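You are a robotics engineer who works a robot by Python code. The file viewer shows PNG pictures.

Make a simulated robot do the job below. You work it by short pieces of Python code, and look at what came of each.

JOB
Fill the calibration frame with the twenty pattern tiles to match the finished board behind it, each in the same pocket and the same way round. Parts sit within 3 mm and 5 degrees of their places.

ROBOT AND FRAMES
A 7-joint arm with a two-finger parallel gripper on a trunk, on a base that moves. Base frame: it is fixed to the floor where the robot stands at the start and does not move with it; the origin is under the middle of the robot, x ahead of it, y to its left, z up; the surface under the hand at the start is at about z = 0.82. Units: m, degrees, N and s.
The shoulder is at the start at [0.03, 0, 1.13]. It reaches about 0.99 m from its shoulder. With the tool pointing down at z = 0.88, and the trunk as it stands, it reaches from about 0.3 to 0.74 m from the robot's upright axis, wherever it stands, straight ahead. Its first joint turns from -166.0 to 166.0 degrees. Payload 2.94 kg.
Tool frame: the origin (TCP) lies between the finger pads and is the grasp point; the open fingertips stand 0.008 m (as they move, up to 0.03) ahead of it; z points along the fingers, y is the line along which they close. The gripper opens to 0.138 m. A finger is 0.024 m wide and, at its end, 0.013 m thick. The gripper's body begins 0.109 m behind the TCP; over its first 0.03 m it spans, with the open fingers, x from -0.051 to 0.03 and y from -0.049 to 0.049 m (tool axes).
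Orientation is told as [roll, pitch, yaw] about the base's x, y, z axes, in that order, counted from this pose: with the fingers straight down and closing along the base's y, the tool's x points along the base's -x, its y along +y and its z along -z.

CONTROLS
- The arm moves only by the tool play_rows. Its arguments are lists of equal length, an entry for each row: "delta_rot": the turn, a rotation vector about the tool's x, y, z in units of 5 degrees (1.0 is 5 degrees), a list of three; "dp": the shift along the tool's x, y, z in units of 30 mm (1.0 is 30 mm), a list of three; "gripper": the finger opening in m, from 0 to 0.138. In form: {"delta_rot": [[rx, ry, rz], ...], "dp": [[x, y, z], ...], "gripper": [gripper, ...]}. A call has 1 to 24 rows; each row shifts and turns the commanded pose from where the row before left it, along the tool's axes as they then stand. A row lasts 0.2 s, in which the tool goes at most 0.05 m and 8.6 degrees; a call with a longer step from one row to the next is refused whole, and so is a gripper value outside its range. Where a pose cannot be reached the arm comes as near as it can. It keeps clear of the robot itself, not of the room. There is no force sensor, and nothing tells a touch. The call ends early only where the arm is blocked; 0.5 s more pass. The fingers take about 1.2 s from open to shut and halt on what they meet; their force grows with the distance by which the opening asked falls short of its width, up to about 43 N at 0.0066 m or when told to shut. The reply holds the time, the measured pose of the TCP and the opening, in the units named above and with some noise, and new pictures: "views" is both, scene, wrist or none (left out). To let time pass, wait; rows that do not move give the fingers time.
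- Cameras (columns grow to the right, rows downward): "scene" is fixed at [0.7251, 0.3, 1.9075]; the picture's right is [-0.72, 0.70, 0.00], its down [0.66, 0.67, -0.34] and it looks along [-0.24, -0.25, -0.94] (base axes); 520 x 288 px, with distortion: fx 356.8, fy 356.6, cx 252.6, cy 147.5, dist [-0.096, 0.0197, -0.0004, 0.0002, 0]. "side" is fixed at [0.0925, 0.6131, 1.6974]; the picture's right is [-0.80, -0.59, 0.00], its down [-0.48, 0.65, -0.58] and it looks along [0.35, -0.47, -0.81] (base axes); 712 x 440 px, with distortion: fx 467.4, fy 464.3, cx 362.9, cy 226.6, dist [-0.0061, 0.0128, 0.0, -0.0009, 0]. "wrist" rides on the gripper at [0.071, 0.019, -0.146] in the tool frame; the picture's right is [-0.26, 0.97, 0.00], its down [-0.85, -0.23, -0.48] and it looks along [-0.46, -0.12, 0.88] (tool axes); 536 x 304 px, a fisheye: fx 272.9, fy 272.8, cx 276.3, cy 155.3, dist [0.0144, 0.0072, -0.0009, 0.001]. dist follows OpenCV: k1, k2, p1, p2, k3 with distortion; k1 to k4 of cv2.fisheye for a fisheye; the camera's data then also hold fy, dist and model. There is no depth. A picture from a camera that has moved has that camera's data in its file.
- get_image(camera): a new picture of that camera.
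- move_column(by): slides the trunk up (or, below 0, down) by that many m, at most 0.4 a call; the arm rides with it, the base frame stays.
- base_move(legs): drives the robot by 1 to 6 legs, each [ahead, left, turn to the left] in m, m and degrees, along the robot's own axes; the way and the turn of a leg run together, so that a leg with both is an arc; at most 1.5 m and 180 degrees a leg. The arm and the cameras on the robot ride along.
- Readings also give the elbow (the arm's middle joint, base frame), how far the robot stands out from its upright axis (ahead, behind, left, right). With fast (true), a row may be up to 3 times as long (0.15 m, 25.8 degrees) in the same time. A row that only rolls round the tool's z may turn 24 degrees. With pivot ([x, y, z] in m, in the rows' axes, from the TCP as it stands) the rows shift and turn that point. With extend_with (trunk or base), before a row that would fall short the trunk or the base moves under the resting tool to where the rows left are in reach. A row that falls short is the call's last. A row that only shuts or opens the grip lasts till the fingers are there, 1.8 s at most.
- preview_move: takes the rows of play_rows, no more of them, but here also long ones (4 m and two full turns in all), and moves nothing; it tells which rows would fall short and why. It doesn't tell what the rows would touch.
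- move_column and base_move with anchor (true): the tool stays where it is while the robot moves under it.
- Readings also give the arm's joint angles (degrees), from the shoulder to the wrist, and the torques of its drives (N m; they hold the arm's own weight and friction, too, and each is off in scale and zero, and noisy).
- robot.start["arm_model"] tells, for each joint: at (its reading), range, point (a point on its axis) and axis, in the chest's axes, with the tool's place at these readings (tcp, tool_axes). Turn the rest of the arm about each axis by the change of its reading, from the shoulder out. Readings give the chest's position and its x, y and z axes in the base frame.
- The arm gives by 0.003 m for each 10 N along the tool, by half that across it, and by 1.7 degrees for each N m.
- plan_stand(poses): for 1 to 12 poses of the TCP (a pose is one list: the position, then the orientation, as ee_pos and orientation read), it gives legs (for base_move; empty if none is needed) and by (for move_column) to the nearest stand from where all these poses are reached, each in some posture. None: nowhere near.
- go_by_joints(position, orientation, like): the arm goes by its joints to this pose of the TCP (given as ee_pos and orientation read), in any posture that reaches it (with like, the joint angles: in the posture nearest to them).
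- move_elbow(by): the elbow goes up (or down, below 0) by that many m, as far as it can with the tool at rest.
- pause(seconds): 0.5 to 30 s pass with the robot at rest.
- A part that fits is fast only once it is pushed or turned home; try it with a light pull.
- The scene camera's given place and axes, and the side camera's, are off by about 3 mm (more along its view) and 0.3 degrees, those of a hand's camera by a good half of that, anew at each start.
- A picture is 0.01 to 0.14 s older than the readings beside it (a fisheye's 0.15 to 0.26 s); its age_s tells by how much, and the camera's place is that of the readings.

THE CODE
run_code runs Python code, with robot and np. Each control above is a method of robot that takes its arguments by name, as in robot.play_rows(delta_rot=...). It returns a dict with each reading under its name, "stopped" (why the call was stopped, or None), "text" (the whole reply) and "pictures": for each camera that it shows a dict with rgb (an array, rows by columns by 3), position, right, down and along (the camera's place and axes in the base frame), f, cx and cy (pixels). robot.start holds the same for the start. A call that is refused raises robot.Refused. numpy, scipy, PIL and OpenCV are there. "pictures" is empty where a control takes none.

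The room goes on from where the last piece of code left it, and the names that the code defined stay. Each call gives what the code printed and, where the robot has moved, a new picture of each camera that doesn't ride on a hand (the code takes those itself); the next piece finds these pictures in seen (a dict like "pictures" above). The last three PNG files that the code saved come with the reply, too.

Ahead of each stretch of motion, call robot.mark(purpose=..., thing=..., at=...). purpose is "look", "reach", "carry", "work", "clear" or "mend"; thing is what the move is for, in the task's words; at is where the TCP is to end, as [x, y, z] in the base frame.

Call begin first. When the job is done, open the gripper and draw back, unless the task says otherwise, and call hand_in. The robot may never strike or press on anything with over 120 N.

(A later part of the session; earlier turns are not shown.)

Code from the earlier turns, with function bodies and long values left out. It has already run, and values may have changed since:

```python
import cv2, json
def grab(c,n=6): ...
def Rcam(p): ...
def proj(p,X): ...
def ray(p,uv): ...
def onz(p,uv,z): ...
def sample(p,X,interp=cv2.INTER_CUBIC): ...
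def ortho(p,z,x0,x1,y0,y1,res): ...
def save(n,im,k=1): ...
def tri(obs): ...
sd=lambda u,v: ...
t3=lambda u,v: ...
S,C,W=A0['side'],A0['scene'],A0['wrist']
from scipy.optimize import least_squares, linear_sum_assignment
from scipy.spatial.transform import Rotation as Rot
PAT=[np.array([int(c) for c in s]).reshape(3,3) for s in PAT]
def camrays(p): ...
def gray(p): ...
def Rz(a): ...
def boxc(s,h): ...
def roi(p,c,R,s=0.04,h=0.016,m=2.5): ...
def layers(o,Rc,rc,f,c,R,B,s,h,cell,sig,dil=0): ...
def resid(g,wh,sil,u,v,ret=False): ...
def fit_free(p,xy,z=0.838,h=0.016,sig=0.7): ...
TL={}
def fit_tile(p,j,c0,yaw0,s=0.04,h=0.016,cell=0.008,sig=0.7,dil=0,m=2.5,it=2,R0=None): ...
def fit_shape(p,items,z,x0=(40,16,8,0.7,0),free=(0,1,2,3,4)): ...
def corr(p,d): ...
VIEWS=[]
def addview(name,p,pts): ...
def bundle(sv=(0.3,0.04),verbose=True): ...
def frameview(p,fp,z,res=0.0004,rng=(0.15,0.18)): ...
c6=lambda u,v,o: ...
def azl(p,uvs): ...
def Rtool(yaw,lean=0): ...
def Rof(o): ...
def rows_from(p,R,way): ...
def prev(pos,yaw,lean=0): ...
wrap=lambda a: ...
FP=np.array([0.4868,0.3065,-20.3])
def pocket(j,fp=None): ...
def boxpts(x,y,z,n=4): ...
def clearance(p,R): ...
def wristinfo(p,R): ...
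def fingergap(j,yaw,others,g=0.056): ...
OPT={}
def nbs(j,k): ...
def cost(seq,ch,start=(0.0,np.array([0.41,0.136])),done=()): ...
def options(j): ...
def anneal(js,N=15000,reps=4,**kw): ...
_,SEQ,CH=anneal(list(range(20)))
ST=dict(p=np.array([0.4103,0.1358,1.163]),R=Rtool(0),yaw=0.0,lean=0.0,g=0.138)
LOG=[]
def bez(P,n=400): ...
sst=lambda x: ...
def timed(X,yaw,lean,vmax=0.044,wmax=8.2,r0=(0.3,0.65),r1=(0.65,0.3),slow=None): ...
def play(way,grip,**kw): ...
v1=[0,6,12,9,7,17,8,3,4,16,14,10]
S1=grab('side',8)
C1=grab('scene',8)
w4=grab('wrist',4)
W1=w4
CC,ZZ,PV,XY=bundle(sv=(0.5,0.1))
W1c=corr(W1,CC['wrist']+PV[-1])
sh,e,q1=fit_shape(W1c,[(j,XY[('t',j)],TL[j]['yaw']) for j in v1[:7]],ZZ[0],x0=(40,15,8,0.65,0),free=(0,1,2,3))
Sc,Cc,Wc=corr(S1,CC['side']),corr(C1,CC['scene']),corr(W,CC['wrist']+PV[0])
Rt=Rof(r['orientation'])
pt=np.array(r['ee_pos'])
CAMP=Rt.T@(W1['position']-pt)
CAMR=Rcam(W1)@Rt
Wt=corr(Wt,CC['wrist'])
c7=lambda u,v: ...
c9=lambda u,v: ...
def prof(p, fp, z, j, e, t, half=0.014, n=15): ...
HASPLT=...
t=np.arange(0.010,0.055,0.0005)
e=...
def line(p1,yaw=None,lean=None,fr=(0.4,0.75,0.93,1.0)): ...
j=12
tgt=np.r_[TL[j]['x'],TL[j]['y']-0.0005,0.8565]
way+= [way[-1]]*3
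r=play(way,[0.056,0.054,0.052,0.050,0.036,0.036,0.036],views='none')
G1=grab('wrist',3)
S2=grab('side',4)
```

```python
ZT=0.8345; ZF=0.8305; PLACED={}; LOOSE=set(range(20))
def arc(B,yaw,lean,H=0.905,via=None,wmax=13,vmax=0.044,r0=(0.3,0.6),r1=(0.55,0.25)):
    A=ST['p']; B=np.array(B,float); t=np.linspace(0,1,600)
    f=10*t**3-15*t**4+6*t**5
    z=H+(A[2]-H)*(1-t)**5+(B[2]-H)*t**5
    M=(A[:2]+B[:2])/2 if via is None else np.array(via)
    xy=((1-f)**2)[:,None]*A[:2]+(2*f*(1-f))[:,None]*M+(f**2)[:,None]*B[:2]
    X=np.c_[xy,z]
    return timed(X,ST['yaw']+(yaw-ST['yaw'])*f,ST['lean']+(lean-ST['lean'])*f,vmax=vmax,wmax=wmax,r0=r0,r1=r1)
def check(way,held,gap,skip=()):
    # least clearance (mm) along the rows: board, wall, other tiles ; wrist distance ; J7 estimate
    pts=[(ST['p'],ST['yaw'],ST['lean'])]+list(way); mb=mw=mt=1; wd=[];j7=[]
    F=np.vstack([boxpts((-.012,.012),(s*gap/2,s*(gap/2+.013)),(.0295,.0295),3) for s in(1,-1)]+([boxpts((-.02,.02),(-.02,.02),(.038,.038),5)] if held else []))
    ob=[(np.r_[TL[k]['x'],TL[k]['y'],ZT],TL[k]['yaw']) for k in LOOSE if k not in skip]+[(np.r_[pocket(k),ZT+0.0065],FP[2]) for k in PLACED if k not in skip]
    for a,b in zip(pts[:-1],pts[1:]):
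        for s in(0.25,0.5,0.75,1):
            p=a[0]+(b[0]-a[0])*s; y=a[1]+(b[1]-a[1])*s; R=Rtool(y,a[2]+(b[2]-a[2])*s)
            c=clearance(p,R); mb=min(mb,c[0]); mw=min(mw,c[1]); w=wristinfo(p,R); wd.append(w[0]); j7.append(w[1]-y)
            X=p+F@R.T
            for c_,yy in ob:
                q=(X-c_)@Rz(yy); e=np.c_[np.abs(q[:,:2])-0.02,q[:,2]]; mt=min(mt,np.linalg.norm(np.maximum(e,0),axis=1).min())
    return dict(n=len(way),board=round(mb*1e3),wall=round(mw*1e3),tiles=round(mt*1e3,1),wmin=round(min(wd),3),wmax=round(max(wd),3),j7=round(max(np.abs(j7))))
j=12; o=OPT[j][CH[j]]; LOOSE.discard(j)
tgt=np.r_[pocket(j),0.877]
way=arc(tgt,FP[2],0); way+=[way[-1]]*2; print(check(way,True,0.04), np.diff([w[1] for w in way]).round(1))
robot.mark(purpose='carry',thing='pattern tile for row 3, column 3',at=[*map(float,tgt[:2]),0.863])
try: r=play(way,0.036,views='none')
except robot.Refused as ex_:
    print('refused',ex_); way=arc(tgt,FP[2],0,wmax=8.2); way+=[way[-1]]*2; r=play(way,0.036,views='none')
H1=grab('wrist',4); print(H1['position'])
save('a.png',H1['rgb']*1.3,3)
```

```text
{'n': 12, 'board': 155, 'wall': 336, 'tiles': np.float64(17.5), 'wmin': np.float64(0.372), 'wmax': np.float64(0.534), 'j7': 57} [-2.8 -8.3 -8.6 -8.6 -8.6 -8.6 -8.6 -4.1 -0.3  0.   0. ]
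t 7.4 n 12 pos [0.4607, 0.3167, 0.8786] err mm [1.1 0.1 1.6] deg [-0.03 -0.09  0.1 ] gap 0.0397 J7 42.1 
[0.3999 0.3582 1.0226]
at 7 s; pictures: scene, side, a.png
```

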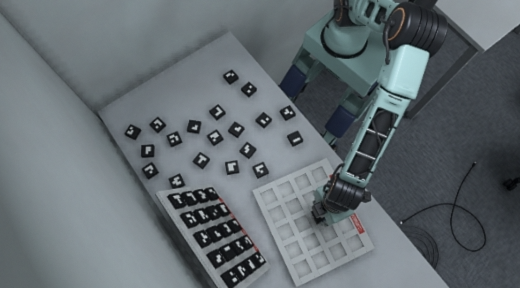

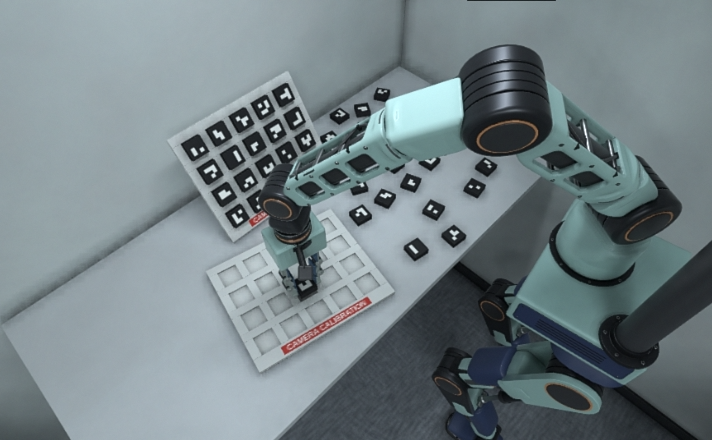

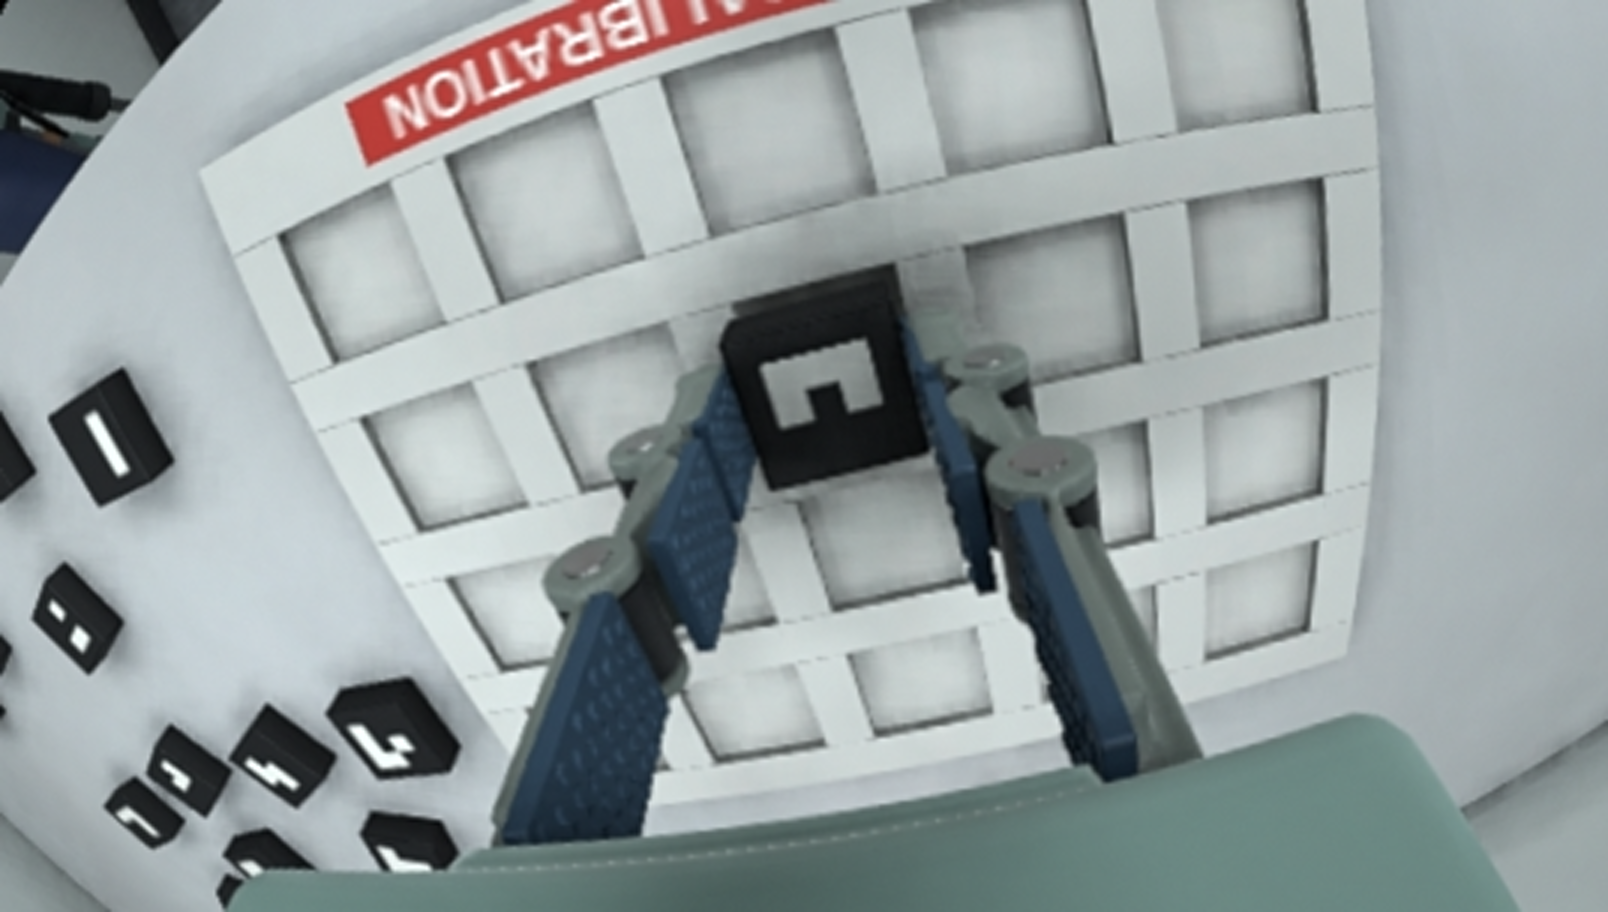

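```python
from scipy.ndimage import gaussian_filter1d, map_coordinates, spline_filter
def polymask(polys,dil=0):
    m=np.zeros((304,536),np.uint8)
    for P_ in polys: cv2.fillPoly(m,[np.round((np.array(P_)-1)/3).astype(np.int32)],1)
    if dil: m=cv2.dilate(m,np.ones((2*dil+1,)*2,np.uint8))
    return m==0
LF=[(725,355),(670,375),(660,420),(600,440),(600,500),(590,530),(535,560),(535,630),(485,845),(650,845),(695,690),(730,660),(770,490)]
RF=[(895,300),(965,300),(990,335),(1040,345),(1045,425),(1105,445),(1110,540),(1210,760),(1070,775),(1020,610),(965,600),(925,450)]
BODY=[(215,912),(250,860),(460,840),(1070,760),(1360,705),(1420,730),(1530,912)]
TM=[(712,320),(730,280),(905,245),(945,465),(768,505)]
MASK_H=polymask([LF,RF,BODY,TM],1)
GAM=1.0
def edges(p,X,n,tg,half,w,pol,mask=None,gam=None):
    # X,n,tg: (N,3); returns offset t along n of the edge, its contrast and validity. pol=+1: brighter along +n
    gam=GAM if gam is None else gam
    key='sp%.2f'%gam
    if key not in p: p[key]=spline_filter(255*(np.maximum(gray(p),0).astype(float)/255)**gam,3)
    px=np.linalg.norm(proj(p,X+n*1e-3)-proj(p,X),axis=-1)*1e3
    a=proj(p,X+tg*1e-3)-proj(p,X); b=proj(p,X+n*1e-3)-proj(p,X); px=np.abs(a[:,0]*b[:,1]-a[:,1]*b[:,0])/np.linalg.norm(a,axis=1)*1e3
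    k=np.arange(-(w+1.5),w+1.51,0.125); s=np.linspace(-1,1,11)
    P_=X[:,None,None]+(k[None,:,None]/px[:,None,None])[...,None]*n[:,None,None]+(s[None,None,:]*np.reshape(half,(-1,1,1)))[...,None]*tg[:,None,None]
    uv=proj(p,P_); H_,W_=gray(p).shape
    ok=((uv[...,0]>1)&(uv[...,0]<W_-2)&(uv[...,1]>1)&(uv[...,1]<H_-2)).all((1,2))
    uv=np.clip(uv,0,[W_-1,H_-1])
    if mask is not None: ok&=mask[np.round(uv[...,1]).astype(int),np.round(uv[...,0]).astype(int)].all((1,2))
    g=map_coordinates(p[key],[uv[...,1],uv[...,0]],order=3,prefilter=False).mean(2)
    d=gaussian_filter1d(g,3.0,axis=1,order=1,mode='nearest')*8*np.reshape(pol,(-1,1))
    dd=d.copy(); dd[:,np.abs(k)>w]=-1e9; i=dd.argmax(1); ar=np.arange(len(X))
    y0,y1,y2=d[ar,i-1],d[ar,i],d[ar,i+1]; ok&=(y1>=y0)&(y1>=y2)
    t=(k[i]+0.125*0.5*(y0-y2)/np.minimum(y0-2*y1+y2,-1e-9))/px
    return t,y1,ok,px
def patsegs(j):
    B=np.pad(PAT[j],1); X=[];n=[]
    for r_ in range(1,4):
        for c_ in range(1,4):
            if B[r_,c_]:
                c0=np.array([(2-r_)*0.008,(2-c_)*0.008,0])
                for dr,dc in((1,0),(-1,0),(0,1),(0,-1)):
                    if not B[r_+dr,c_+dc]: d=np.array([-dr,-dc,0.]); X.append(c0+d*0.004); n.append(-d)
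    return np.array(X),np.array(n)      # n points to the bright side
def occl(o,X,boxes,m=0.003):
    bad=np.zeros(len(X),bool)
    for c_,yy,h in boxes:
        R=Rz(yy); a=(o-c_)@R; d=(X-o)@R
        lo=np.array([-0.02-m,-0.02-m,-h]); hi=np.array([0.02+m,0.02+m,0.001])
        with np.errstate(divide='ignore',invalid='ignore'): t0=(lo-a)/d; t1=(hi-a)/d
        tn=np.minimum(t0,t1).max(1); tf=np.maximum(t0,t1).min(1); bad|=(tn<tf)&(tn<1)
    return bad
def fit_held(p,j,c0,Rt0,mask=None,free6=False,gam=None,verbose=False):
    X,n=patsegs(j); typ=np.zeros(len(X),int); half=np.full(len(X),0.0022)
    cam=(p['position']-c0)@Rt0; ax=int(np.argmax(np.abs(cam[:2]))); e=np.zeros(3); e[ax]=np.sign(cam[ax]); l=np.cross([0,0,1.],e)
    ex_=[(-e*0.02+l*s,-e,1,.004) for s in(-.011,0,.011)]+[(e*0.02+l*s-[0,0,0.016],e,2,.004) for s in(-.011,0,.011)]
    X=np.vstack([X,[a[0] for a in ex_]]); n=np.vstack([n,[a[1] for a in ex_]]); typ=np.r_[typ,[a[2] for a in ex_]]; half=np.r_[half,[a[3] for a in ex_]]
    tg=np.cross([0,0,1.],n); x=np.zeros(8)
    pose=lambda x:(c0+x[:3]/1e3,Rot.from_rotvec(np.radians(x[3:6])).as_matrix()@Rt0)
    for it,w in enumerate((4,2,1.5)):
        c,R=pose(x); Xw=c+X@R.T; nw=n@R.T
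        t,ct,ok,px=edges(p,Xw,nw,tg@R.T,half,w,np.ones(len(X)),gam=gam); ok&=ct>np.where(typ==0,8,3)
        rr=ray(p,proj(p,Xw+t[:,None]*nw))
        def f(x,det=False):
            c,R=pose(x); o_=(p['position']-c)@R; d=rr@R
            Y=o_+d*((X[:,2]-o_[2])/d[:,2])[:,None]
            e_=((Y-X)*n).sum(1)*px+x[6]-np.where(typ==2,x[7],0)
            if det: return e_
            return np.r_[e_[ok]/0.1,x[2]/2.0,x[3:5]/(2 if free6 else 0.2),x[6]/0.5,x[7]/3]
        x=least_squares(f,x,loss='soft_l1',f_scale=1.5).x
    c,R=pose(x); e_=f(x,True)
    if verbose: print('held x',x.round(2),'n',ok.sum(),'/',len(ok),'rms px %.2f'%e_[ok].std())
    return c,R,x
def frame_segs(js):
    X=[];n=[];J=[];E=[]
    for j in js:
        for e in range(4):
            Rf=Rz(FP[2]+90*e)
            for s in(-0.0115,0,0.0115): X.append(np.r_[pocket(j),ZF]+Rf[:,0]*0.021+Rf[:,1]*s); n.append(Rf[:,0]); J.append(j); E.append(e)
    return np.array(X),np.array(n),np.array(J),np.array(E)
def fit_frame(p0,mask,skip=(),prior=(3,0.3),gam=None,verbose=False,hw=None):
    js=[j for j in range(20) if j not in PLACED and j not in skip]
    X,n,J,E=frame_segs(js); tg=np.cross([0,0,1.],n)
    boxes=[(np.r_[pocket(k),ZF+0.011],FP[2],0.012) for k in PLACED]
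    d=X-p0['position']; tn=(d*n).sum(1)/-d[:,2]; typ=np.where(tn>0.22,0,1)+2*(E%2)
    vis_=~occl(p0['position'],X,boxes)&~occl(p0['position'],X+tg*.005,boxes)&~occl(p0['position'],X-tg*.005,boxes)&(np.hypot(d[:,0],d[:,1])<0.24)
    x=np.zeros(10)
    for it,w in enumerate((4,2,1.5)):
        p=corr(p0,x[:6]); t,ct,ok,px=edges(p,X,n,tg,0.005,w,np.ones(len(X)),mask,gam=gam); ok&=vis_&(ct>3)
        for k_ in p:
            if k_.startswith('sp'): p0[k_]=p[k_]
        rc=ray(p,proj(p,X+t[:,None]*n))@Rcam(p).T
        def f(x,det=False):
            q=corr(p0,x[:6]); d=rc@Rcam(q); Y=q['position']+d*((ZF-q['position'][2])/d[:,2])[:,None]
            e_=(((Y-X)*n).sum(1)-x[6+typ]/1e3)*px
            if det: return e_
            return np.r_[e_[ok]/0.15,x[:3]/prior[0],x[3:6]/prior[1],(x[6:]-(0 if hw is None else hw))/(0.5 if hw is None else 0.05)]
        r_=least_squares(f,x,loss='soft_l1',f_scale=1.5); x=r_.x
    e_=f(x,True)
    if verbose: print('frame x',x.round(2),'n',ok.sum(),'rms',[(int((ok&(typ==k)).sum()),round(float(e_[ok&(typ==k)].std()),2)) for k in range(4) if (ok&(typ==k)).any()])
    return corr(p0,x[:6]),x,dict(X=X,n=n,ok=ok,e=e_,tn=tn,ct=ct,typ=typ,px=px)
H1c=corr(H1,CC['wrist']); gray(H1c)
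for gam in(1.0,1.6,2.2):
    pf,x,D=fit_frame(H1c,MASK_H,skip=(12,),prior=(3,0.5),gam=gam,verbose=True)
    print('  cam shift',((pf['position']-H1c['position'])*1e3).round(2),Rot.from_matrix(Rcam(pf).T@Rcam(H1c)).as_rotvec(degrees=True).round(2))
    c,R,xh=fit_held(pf,12,ST['p']+[0,0,-0.0215],Rz(FP[2]),gam=gam,verbose=True,free6=True)
    print('  tile top',(c*1e3).round(2),'pocket',(pocket(12)*1e3).round(2))
    for lo,hi in[(-2,-.6),(-.6,-.2),(-.2,0.05),(.05,.22),(.22,.4),(.4,.7),(.7,2)]:
        print('   ',lo,hi,[(int(m.sum()),round(float(np.median(D['e'][m]/D['px'][m]*1e3+x[6+D['typ'][m]])),2),int(np.median(D['ct'][m]))) if m.any() else None for m in [D['ok']&(D['tn']>lo)&(D['tn']<=hi)&(D['typ']//2==k) for k in(0,1)]])
save('a.png',frameview(pf,FP,ZF,0.00025,(0.14,0.17))*1.3)
```

```text
frame x [-1.06 -1.44  0.81  0.09 -0.01  0.22 -0.51 -0.29 -0.38 -0.26] n 148 rms [(22, 0.05), (49, 0.08), (35, 0.09), (42, 0.15)]
  cam shift [-1.32 -0.36 -1.41] [-0.14 -0.02  0.2 ]
held x [ 0.   -2.05 -1.69 -0.21  0.85  0.54  0.27 -0.63] n 18 / 18 rms px 0.06
  tile top [459.6  314.51 853.81] pocket [459.6  316.56]
    -2 -0.6 [(7, -0.12, 9), None]
    -0.6 -0.2 [(18, -0.29, 26), (24, -0.34, 14)]
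    -0.2 0.05 [(9, -0.35, 40), (9, -0.23, 22)]
    0.05 0.22 [(15, -0.28, 29), (9, -0.17, 34)]
    0.22 0.4 [None, (8, -0.34, 46)]
    0.4 0.7 [(8, -0.51, 39), (18, -0.4, 50)]
    0.7 2 [(14, -0.52, 44), (9, -0.44, 51)]
frame x [-1.07 -1.35  0.87  0.07 -0.01  0.22 -0.42 -0.25 -0.31 -0.22] n 148 rms [(22, 0.05), (49, 0.09), (35, 0.09), (42, 0.14)]
  cam shift [-1.24 -0.43 -1.41] [-0.12 -0.    0.2 ]
held x [ 0.08 -2.1  -1.94 -0.48  0.77  0.3   0.02 -0.93] n 16 / 18 rms px 0.05
  tile top [459.68 314.46 853.56] pocket [459.6  316.56]
    -2 -0.6 [(7, -0.06, 11), None]
    -0.6 -0.2 [(18, -0.24, 27), (24, -0.32, 15)]
    -0.2 0.05 [(9, -0.32, 43), (9, -0.21, 23)]
    0.05 0.22 [(15, -0.23, 32), (9, -0.13, 36)]
    0.22 0.4 [None, (8, -0.29, 44)]
    0.4 0.7 [(8, -0.42, 38), (18, -0.32, 48)]
    0.7 2 [(14, -0.41, 45), (9, -0.35, 53)]
frame x [-1.09 -1.28  0.91  0.05 -0.02  0.22 -0.34 -0.22 -0.24 -0.19] n 148 rms [(22, 0.06), (49, 0.09), (35, 0.09), (42, 0.14)]
  cam shift [-1.19 -0.49 -1.42] [-0.1   0.01  0.2 ]
held x [ 0.09 -2.11 -1.97 -0.62  0.83  0.22 -0.15  0.  ] n 15 / 18 rms px 0.08
  tile top [459.69 314.45 853.53] pocket [459.6  316.56]
    -2 -0.6 [(7, 0.01, 11), None]
    -0.6 -0.2 [(18, -0.21, 24), (24, -0.27, 15)]
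    -0.2 0.05 [(9, -0.29, 38), (9, -0.19, 21)]
    0.05 0.22 [(15, -0.19, 28), (9, -0.08, 32)]
    0.22 0.4 [None, (8, -0.24, 36)]
    0.4 0.7 [(8, -0.34, 32), (18, -0.25, 40)]
    0.7 2 [(14, -0.33, 41), (9, -0.28, 48)]
at 7 s; pictures: a.png
```

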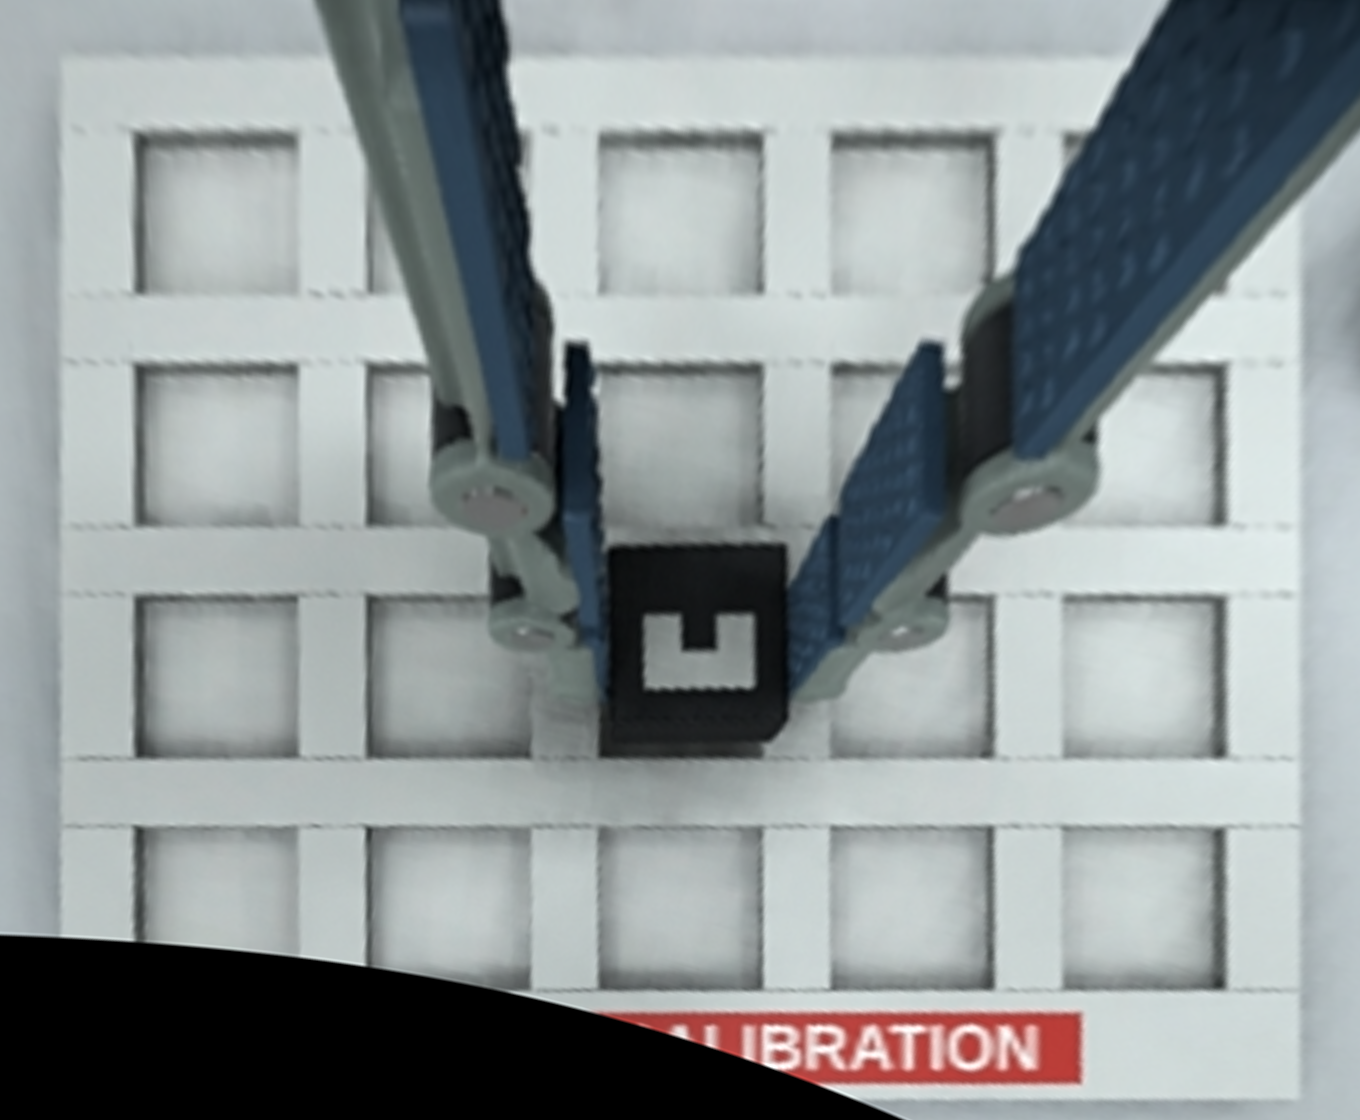

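```python
GAM=1.6; TH=0.015
def measure(j,n=4,verbose=True,free6=False,img=None):
    p=grab('wrist',n) if img is None else img; pc=corr(p,CC['wrist']); gray(pc)
    pf,x,D=fit_frame(pc,MASK_H,skip=(j,),prior=(3,0.3),verbose=verbose)
    R=Rtool(ST['yaw'],ST['lean']); tcp=pf['position']-R@np.array([0.071,0.019,-0.146])
    c,Rt_,xh=fit_held(pf,j,tcp+[0,0,-0.0235],Rz(FP[2]),verbose=verbose,free6=free6)
    off=(c[:2]-pocket(j))*1e3; dy=wrap(np.degrees(np.arctan2(Rt_[1,0],Rt_[0,0]))-FP[2])
    cc=Rcam(pf)@(c-pf['position'])*1e3
    print('offset base',off.round(2),'frame',(off@Rz(FP[2])[:2,:2]).round(2),'yaw %.2f'%dy,'top above rim %.2f'%((c[2]-ZF)*1e3),'in cam',cc.round(2),'| cam shift',((pf['position']-pc['position'])*1e3).round(2),Rot.from_matrix(Rcam(pf).T@Rcam(pc)).as_rotvec(degrees=True).round(2),'vis tcp-cmd',((tcp-ST['p'])*1e3).round(2))
    return dict(p=p,pf=pf,off=off/1e3,dy=dy,top=c[2]-ZF,c=c,R=Rt_,D=D)
m=measure(12,img=H1)
tgt=ST['p']+np.r_[-m['off'],-0.006]
way=line(tgt,ST['yaw']-0.3,fr=(0.65,1,1,1))
r=play(way,0.036,views='none')
m2=measure(12); m2=measure(12,img=m2['p'],free6=True)
def zoom(m,j,res=0.0001,rng=(0.045,0.06)): return frameview(m['pf'],np.r_[pocket(j),FP[2]],ZF,res,rng)
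save('a.png',zoom(m2,12)*1.6)
```

```text
frame x [-1.07 -1.35  0.87  0.07 -0.01  0.22 -0.42 -0.25 -0.31 -0.22] n 148 rms [(22, 0.05), (49, 0.09), (35, 0.09), (42, 0.14)]
held x [ 1.65 -1.33 -0.1  -0.02  0.11  0.55  0.04 -0.7 ] n 16 / 18 rms px 0.06
offset base [ 0.23 -2.2 ] frame [ 0.98 -1.99] yaw 0.55 top above rim 22.65 in cam [ -0.79 -15.25 185.07] | cam shift [-1.24 -0.43 -1.41] [-0.12 -0.    0.2 ] vis tcp-cmd [-1.42 -0.87 -0.25]
t 8.3 n 4 pos [0.4601, 0.319, 0.8702] err mm [ 0.7  0.2 -0.8] deg [ 0.06 -0.13  0.  ] gap 0.0397 J7 42.6 
frame x [-2.92  0.13  1.51 -0.   -0.05  0.14 -0.41 -0.26 -0.16 -0.28] n 147 rms [(22, 0.06), (48, 0.08), (44, 0.11), (33, 0.13)]
held x [ 1.48 -1.23 -0.15 -0.02  0.12  0.05  0.04  1.15] n 18 / 18 rms px 0.06
offset base [0.16 0.36] frame [0.03 0.4 ] yaw 0.05 top above rim 16.54 in cam [ -0.79 -15.24 185.03] | cam shift [-1.01 -2.85 -1.27] [-0.02  0.01  0.15] vis tcp-cmd [-1.08 -0.61 -0.31]
frame x [-2.92  0.13  1.51 -0.   -0.05  0.14 -0.41 -0.26 -0.16 -0.28] n 147 rms [(22, 0.06), (48, 0.08), (44, 0.11), (33, 0.13)]
held x [ 1.38 -1.17  0.1  -0.58  0.72 -0.2   0.02  0.99] n 18 / 18 rms px 0.05
offset base [0.07 0.43] frame [-0.08  0.43] yaw -0.20 top above rim 16.80 in cam [ -0.79 -15.22 184.75] | cam shift [-1.01 -2.85 -1.27] [-0.02  0.01  0.15] vis tcp-cmd [-1.08 -0.61 -0.31]
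at 8 s; pictures: scene, side, a.png
```

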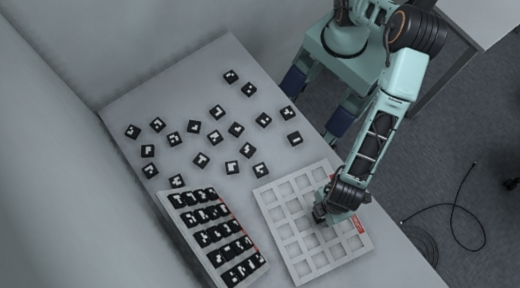

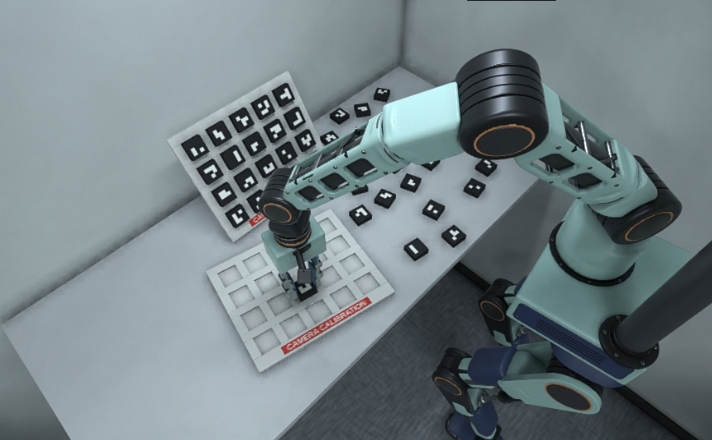

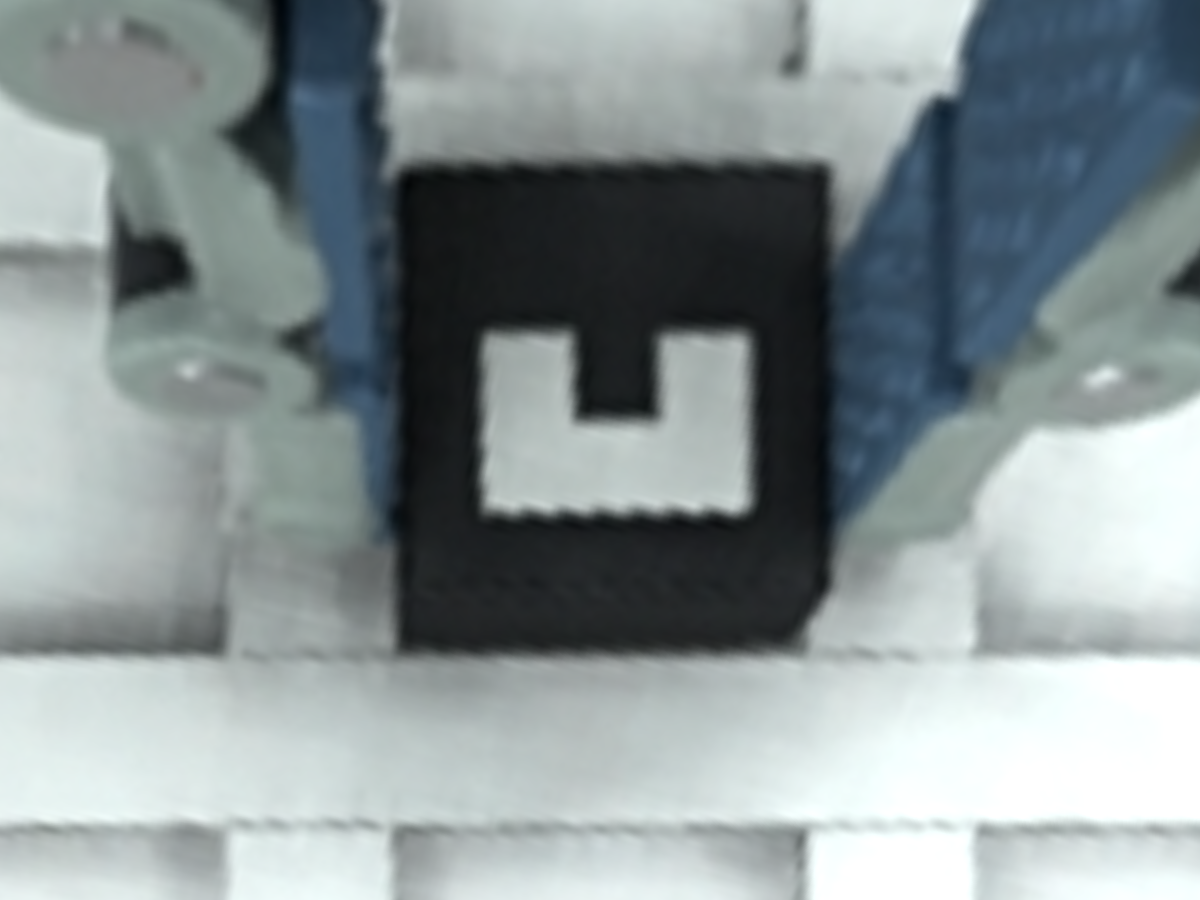

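```python
d=np.r_[-m2['off'],0]; p0_=ST['p'].copy()
robot.mark(purpose='carry',thing='pattern tile for row 3, column 3',at=(p0_+d+[0,0,-0.0075]).tolist())
way=[(p0_+d+[0,0,-h],ST['yaw'],0) for h in(0.002,0.006,0.0075,0.0075,0.0075)]
tq0=np.array(ST['r']['joint torques'])
r=play(way,0.036,views='none'); print(tq0,r['joint torques'])
m3=measure(12)
save('a.png',zoom(m3,12)*1.6)
```

```text
t 9.4 n 5 pos [0.4591, 0.3172, 0.8654] err mm [-0.2 -1.1  1.9] deg [ 0.09 -0.04 -0.1 ] gap 0.0397 J7 42.3 
[  0.84 -18.44  -2.52  -5.67   0.07  -0.02  -0.03] [0.64, -16.83, -1.63, -4.6, 0.08, -0.03, -0.09]
frame x [-1.81  0.26  2.52  0.05 -0.13  0.04 -0.34 -0.27 -0.17 -0.29] n 149 rms [(20, 0.07), (52, 0.08), (44, 0.11), (33, 0.13)]
held x [ 1.4  -1.15 -0.26 -0.01  0.12  0.05  0.04  0.  ] n 15 / 18 rms px 0.07
offset base [-0.49 -0.6 ] frame [-0.25 -0.73] yaw 0.05 top above rim 10.22 in cam [ -0.79 -15.25 185.08] | cam shift [ 0.11 -2.3  -2.09] [ 0.05 -0.09  0.09] vis tcp-cmd [-1.58 -1.23  0.98]
at 9 s; pictures: scene, side, a.png
```

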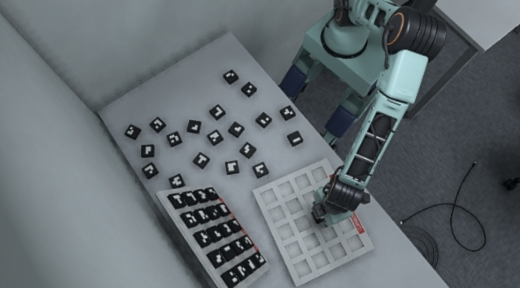

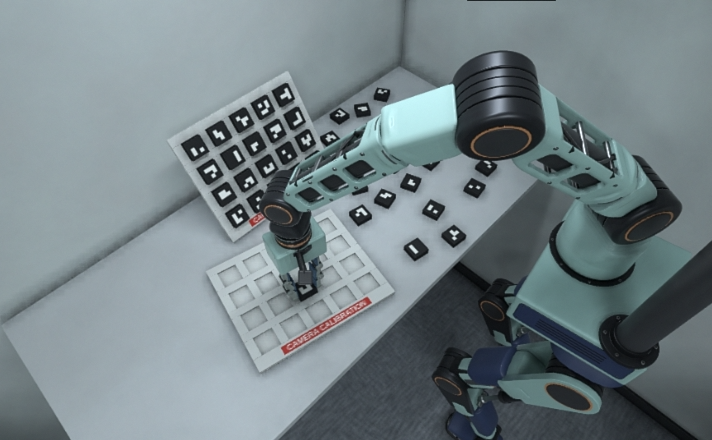

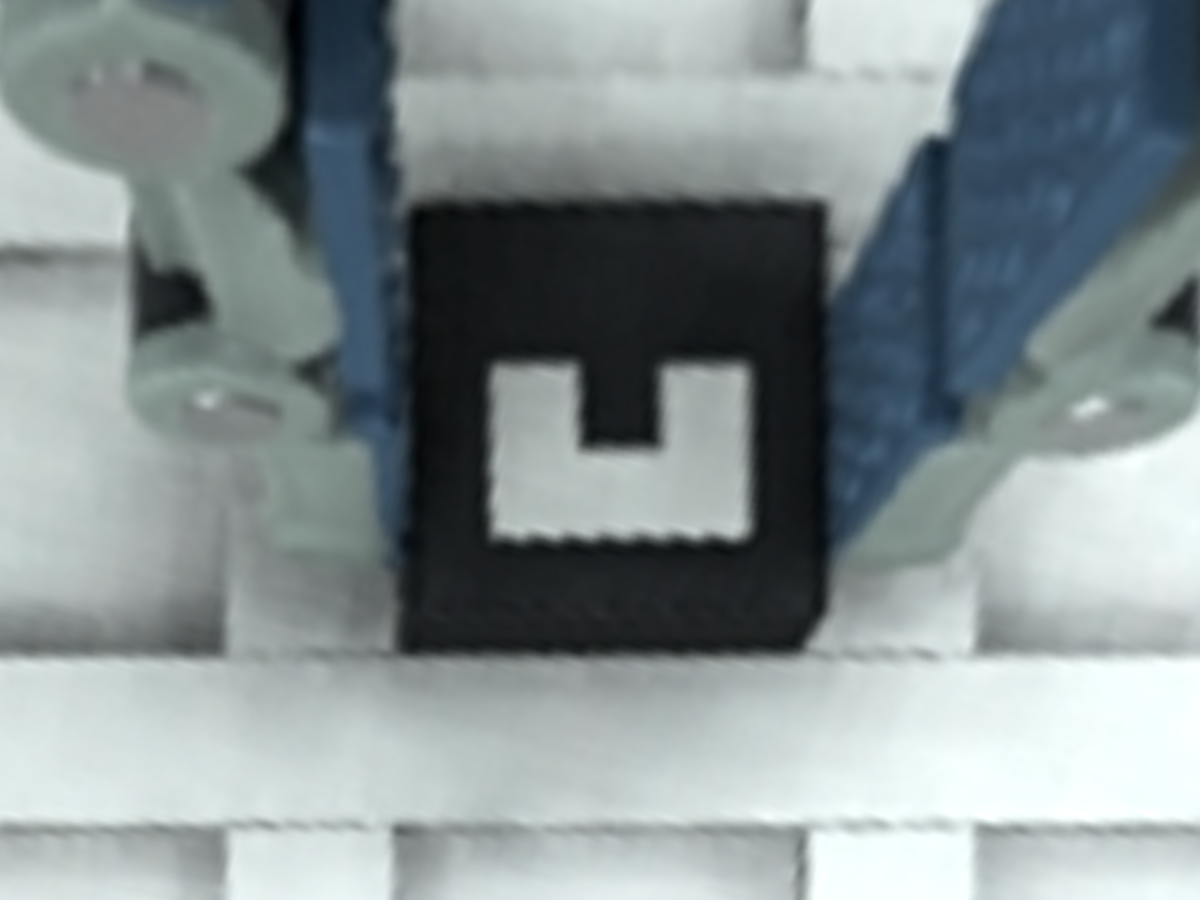

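```python
ZT=0.8335
az,tl=np.radians(15.1),np.radians(28.4)
_r=np.array([-np.sin(az),np.cos(az),0]); _a=np.array([-np.cos(az)*np.sin(tl),-np.sin(az)*np.sin(tl),np.cos(tl)]); CAMR=np.array([_r,np.cross(_a,_r),_a]); CAMP=np.array([0.071,0.019,-0.146])
def cam_cmd(p):
    q=dict(p); q['position']=ST['p']+ST['R']@CAMP; q['right'],q['down'],q['along']=CAMR@ST['R'].T
    q=corr(q,CC['wrist']); gray(q); return q
def name(j): return 'pattern tile for row %d, column %d'%(j//5+1,j%5+1)
def seat(j,m): PLACED[j]=dict(off=m['off'].copy(),dy=m['dy'],sd=0.3)
def playlong(way,grip,**kw):
    if len(way)<=24: return play(way,grip,**kw)
    raise RuntimeError('too long %d'%len(way))
def auto_arc(B,yaw,lean,held,skip,extra,**kw):
    # straight arc unless the board or wall asks for a bend
    A=ST['p'][:2]; M=(A+np.array(B)[:2])/2; gap=0.04 if held else 0.05
    for sh in(0,0.04,0.08,0.12,0.16):
        for wm in(13,15,18,21):
            way=arc(B,yaw,lean,via=M-sh*np.array([0.94,0.34]),wmax=wm,**kw)
            if len(way)+extra<=24: break
        c=check(way,held,gap,skip); ce=min(clearance(np.array(B),Rtool(yaw,lean))[0],clearance(ST['p'],ST['R'])[0])*1e3
        if c['board']>=min(30,ce-3): break
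    c['bend']=sh; return way,c
def steps_ok(way):
    W_=[(p,Rtool(y,l)) for p,y,l in way]; dr,dp=rows_from(ST['p'],ST['R'],W_); return np.linalg.norm(dr,axis=1).max()*5,np.abs(np.array(dr)[:,:2]).max()*5
GRASP={}
def pick(j,prevj,dry=False,gap=0.054,dz=0):
    o=OPT[j][CH[j]]; yp=o['yp']+wrap(TL[j]['yaw']-o['yp']+45)%90-45
    B=np.r_[TL[j]['x'],TL[j]['y'],0.8562+dz]; 
    if o['lean']:
        R=Rtool(yp,o['lean']); B=np.r_[B[:2],ZT-0.0062+dz]-R[:,2]*0.0295
    way,c=auto_arc(B,yp,o['lean'],False,(j,prevj),4,r1=(0.7,0.4,0.17)); print('plan',c,'turn/row',np.round(steps_ok(way),1))
    assert c['tiles']>2 and c['board']>12 and c['wall']>12 and c['j7']<163,c
    if dry: return way
    st=(ST['p'].copy(),ST['yaw'],ST['lean']); n=len(way)
    rows=[st]+way+[way[-1]]*3; g=[0.045]*3+[gap]*(n-2)+[gap,0.036,0.036]
    robot.mark(purpose='reach',thing=name(j),at=B.tolist())
    try: r=playlong(rows,g,views='none')
    except robot.Refused as ex_:
        print('refused:',ex_); r=playlong(rows,g,views='none',fast=True)
    assert not r['stopped'],r['text']
    return inhand(j)
def inhand(j):
    o=OPT[j][CH[j]]; p=cam_cmd(grab('wrist',3)); yt=ST['yaw']-90*o['k']
    c0=ST['p']+ST['R'][:,2]*0.0232
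    c,R,x=fit_held(p,j,c0,Rz(yt),verbose=True)
    GRASP[j]=dict(p=p,t=ST['R'].T@(c-ST['p']),c=c,pos=ST['p'].copy(),dy=x[5])
    print('tile in tool mm',(GRASP[j]['t']*1e3).round(2),'top z %.1f'%(c[2]*1e3),'vs map',((c[:2]-[TL[j]['x'],TL[j]['y']])*1e3).round(1))
    LOOSE.discard(j); return p
seat(12,m3)
HOV=[]   # (pocket, tool yaw, residual of the tile's offset against the feed-forward)
robot.mark(purpose='clear',thing=name(12),at=(ST['p']+[0,0,0.03]).tolist())
p=pick(1,12)
save('a.png',p['rgb']*1.3,2)
```

```text
plan {'n': 11, 'board': 111, 'wall': 284, 'tiles': np.float64(16.1), 'wmin': np.float64(0.438), 'wmax': np.float64(0.534), 'j7': 57, 'bend': 0} turn/row [3.9 0. ]
t 13.3 n 15 pos [0.4684, 0.0154, 0.858] err mm [0.4 0.1 1.8] deg [ 0.1   0.01 -0.13] gap 0.0397 J7 -19.9 
held x [ 2.08 -0.58 -2.61  0.07  0.09  0.18  0.15  0.64] n 16 / 16 rms px 0.14
tile in tool mm [-1.99 -0.84 25.81] top z 830.4 vs map [ 2.1 -0.6]
at 13 s; pictures: scene, side, a.png
```

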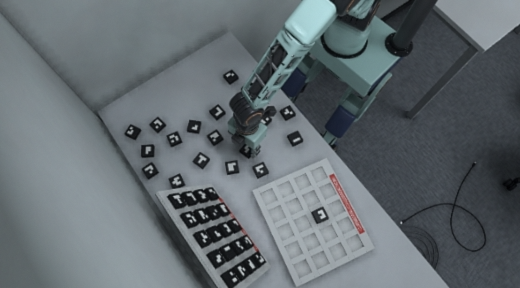

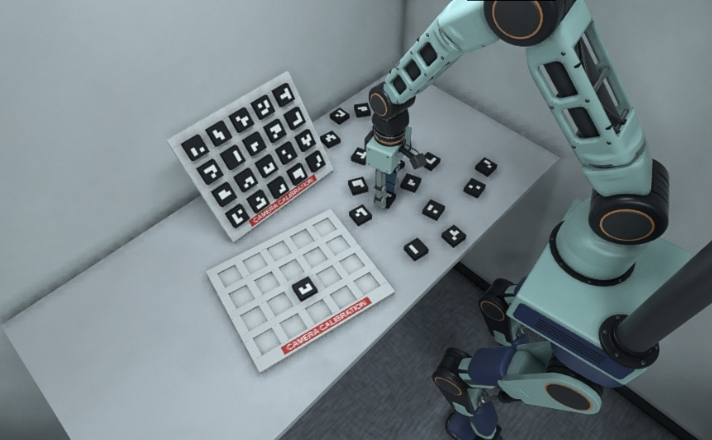

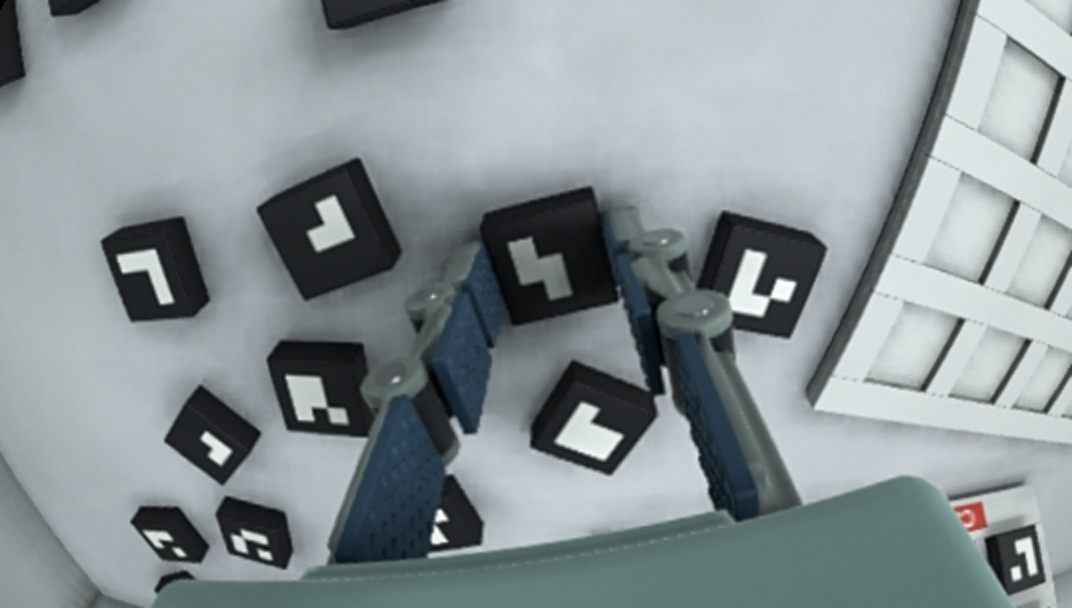

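```python
def cam_nom(p,pos,R):
    q=dict(p); q['position']=pos+R@CAMP; q['right'],q['down'],q['along']=CAMR@R.T; return q
MASK_G=polymask([LF,RF,BODY,TM],2)
def tile_obs(p,js,mask,z=None,maxd=0.3):
    out={}; z=ZT if z is None else z
    for j in js:
        c=np.r_[TL[j]['x'],TL[j]['y'],z]
        if np.hypot(*(c-p['position'])[:2])>maxd or (Rcam(p)@(c-p['position']))[2]<0.05: continue
        uv=proj(p,c+boxc(0.046,0.015)@Rz(TL[j]['yaw']).T)
        if not((uv>1).all() and (uv<[534,302]).all()): continue
        ii=roi(p,c,Rz(TL[j]['yaw']),m=3)
        if mask is not None and not mask[ii].all(): continue
        q,e,_=fit_tile(p,j,c,TL[j]['yaw'],s=0.0394,h=0.015,cell=0.0081,sig=0.62)
        if e<14: out[j]=q
        else: print('poor fit',j,e)
    return out
def add_wrist(p,pos,R,js,mask):
    pn=cam_nom(p,pos,R); pc=corr(pn,CC['wrist']); gray(pc); ob=tile_obs(pc,js,mask)
    if len(ob)>=2:
        VIEWS.append(dict(name='wrist',p={k:v for k,v in pn.items() if k in('position','right','down','along','f','fy','cx','cy','dist','model')},obs={('t',j):proj(pc,np.r_[q[:2]/1e3,ZT]) for j,q in ob.items()}))
    return ob
wv=[v for v in VIEWS if v['name']=='wrist']
wv[0]['p']=cam_nom(wv[0]['p'],np.array([0.4103,0.1358,1.163]),Rtool(0)); wv[1]['p']=cam_nom(wv[1]['p'],LOG[0][0]['p'],LOG[0][0]['R'])
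ob=add_wrist(G1,LOG[1][0]['p'],LOG[1][0]['R'],[j for j in range(20) if j!=12],MASK_G); print(list(ob))
ob=add_wrist(H1,LOG[2][0]['p'],LOG[2][0]['R'],[j for j in range(20) if j!=12],MASK_G); print(list(ob))
ob=add_wrist(GRASP[1]['p'],ST['p'],ST['R'],LOOSE,MASK_G); print(list(ob))
CC0=dict(CC); CC,ZZ,PV,XY=bundle(sv=(0.5,0.08)); print(PV.round(2))
for nm,p,pv,j,pos,yt in[('first',cam_nom(G1,LOG[1][0]['p'],LOG[1][0]['R']),PV[2],12,LOG[1][0]['p'],LOG[1][0]['yaw']),('second',cam_nom(GRASP[1]['p'],ST['p'],ST['R']),PV[-1],1,ST['p'],ST['yaw']-180)]:
    pc=corr(p,CC['wrist']+pv); gray(pc)
    for gam in(1,1.6,2.2):
        c,R,x=fit_held(pc,j,pos+[0,0,-0.023],Rz(yt),verbose=True,gam=gam); print(nm,gam,(c*1e3).round(2),(XY[('t',j)]*1e3).round(2))
save('a.png',GRASP[1]['p']['rgb'][80:180,220:330]*1.8,10)
```

```text
[4, 6, 7, 8, 9, 16, 17]
[6, 16]
[7, 9, 17]
scene [-1.84 -0.66  2.21  0.27 -0.17 -0.05]
side [0.49 1.77 2.44 0.04 0.01 0.  ]
wrist [ 0.27  1.08 -0.98  0.1  -0.25  0.21]
wrist sd [0.79 1.2  1.87 0.06 0.08 0.1 ] z [834.92 836.   836.  ] [ 2.14 20.   20.  ] px [0.03, 0.01, 0.04, 0.01, 0.04, 0.04, 0.02, 0.04]
[[ 0.05  0.01 -0.15 -0.   -0.    0.05]
 [ 0.39  0.3   0.15  0.07 -0.09  0.04]
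 [-0.26 -0.17  0.21 -0.08 -0.   -0.  ]
 [ 0.14  0.22  0.03  0.04 -0.02  0.01]
 [-0.3  -0.27 -0.27 -0.01  0.07 -0.06]]
held x [ 1.65  0.5  -0.06 -0.13  0.08  0.51  0.28 -0.43] n 18 / 18 rms px 0.07
first 1 [400.46  45.76 833.44] [399.69  45.88]
held x [ 1.64  0.51 -0.11 -0.09  0.05  0.51  0.05 -0.45] n 18 / 18 rms px 0.06
first 1.6 [400.46  45.78 833.39] [399.69  45.88]
held x [ 1.62  0.51 -0.07 -0.08  0.04  0.49 -0.1  -0.48] n 17 / 18 rms px 0.07
first 2.2 [400.43  45.77 833.43] [399.69  45.88]
held x [ 2.89 -0.67 -2.77  0.06  0.1   0.08  0.39  0.68] n 16 / 16 rms px 0.11
second 1 [470.87  14.59 830.43] [468.84  15.64]
held x [ 2.88 -0.66 -2.8   0.07  0.09  0.14  0.15  0.62] n 16 / 16 rms px 0.14
second 1.6 [470.87  14.6  830.4 ] [468.84  15.64]
held x [ 2.84 -0.66 -2.73  0.05  0.08  0.11 -0.    0.61] n 16 / 16 rms px 0.14
second 2.2 [470.83  14.6  830.47] [468.84  15.64]
at 13 s; pictures: a.png
```

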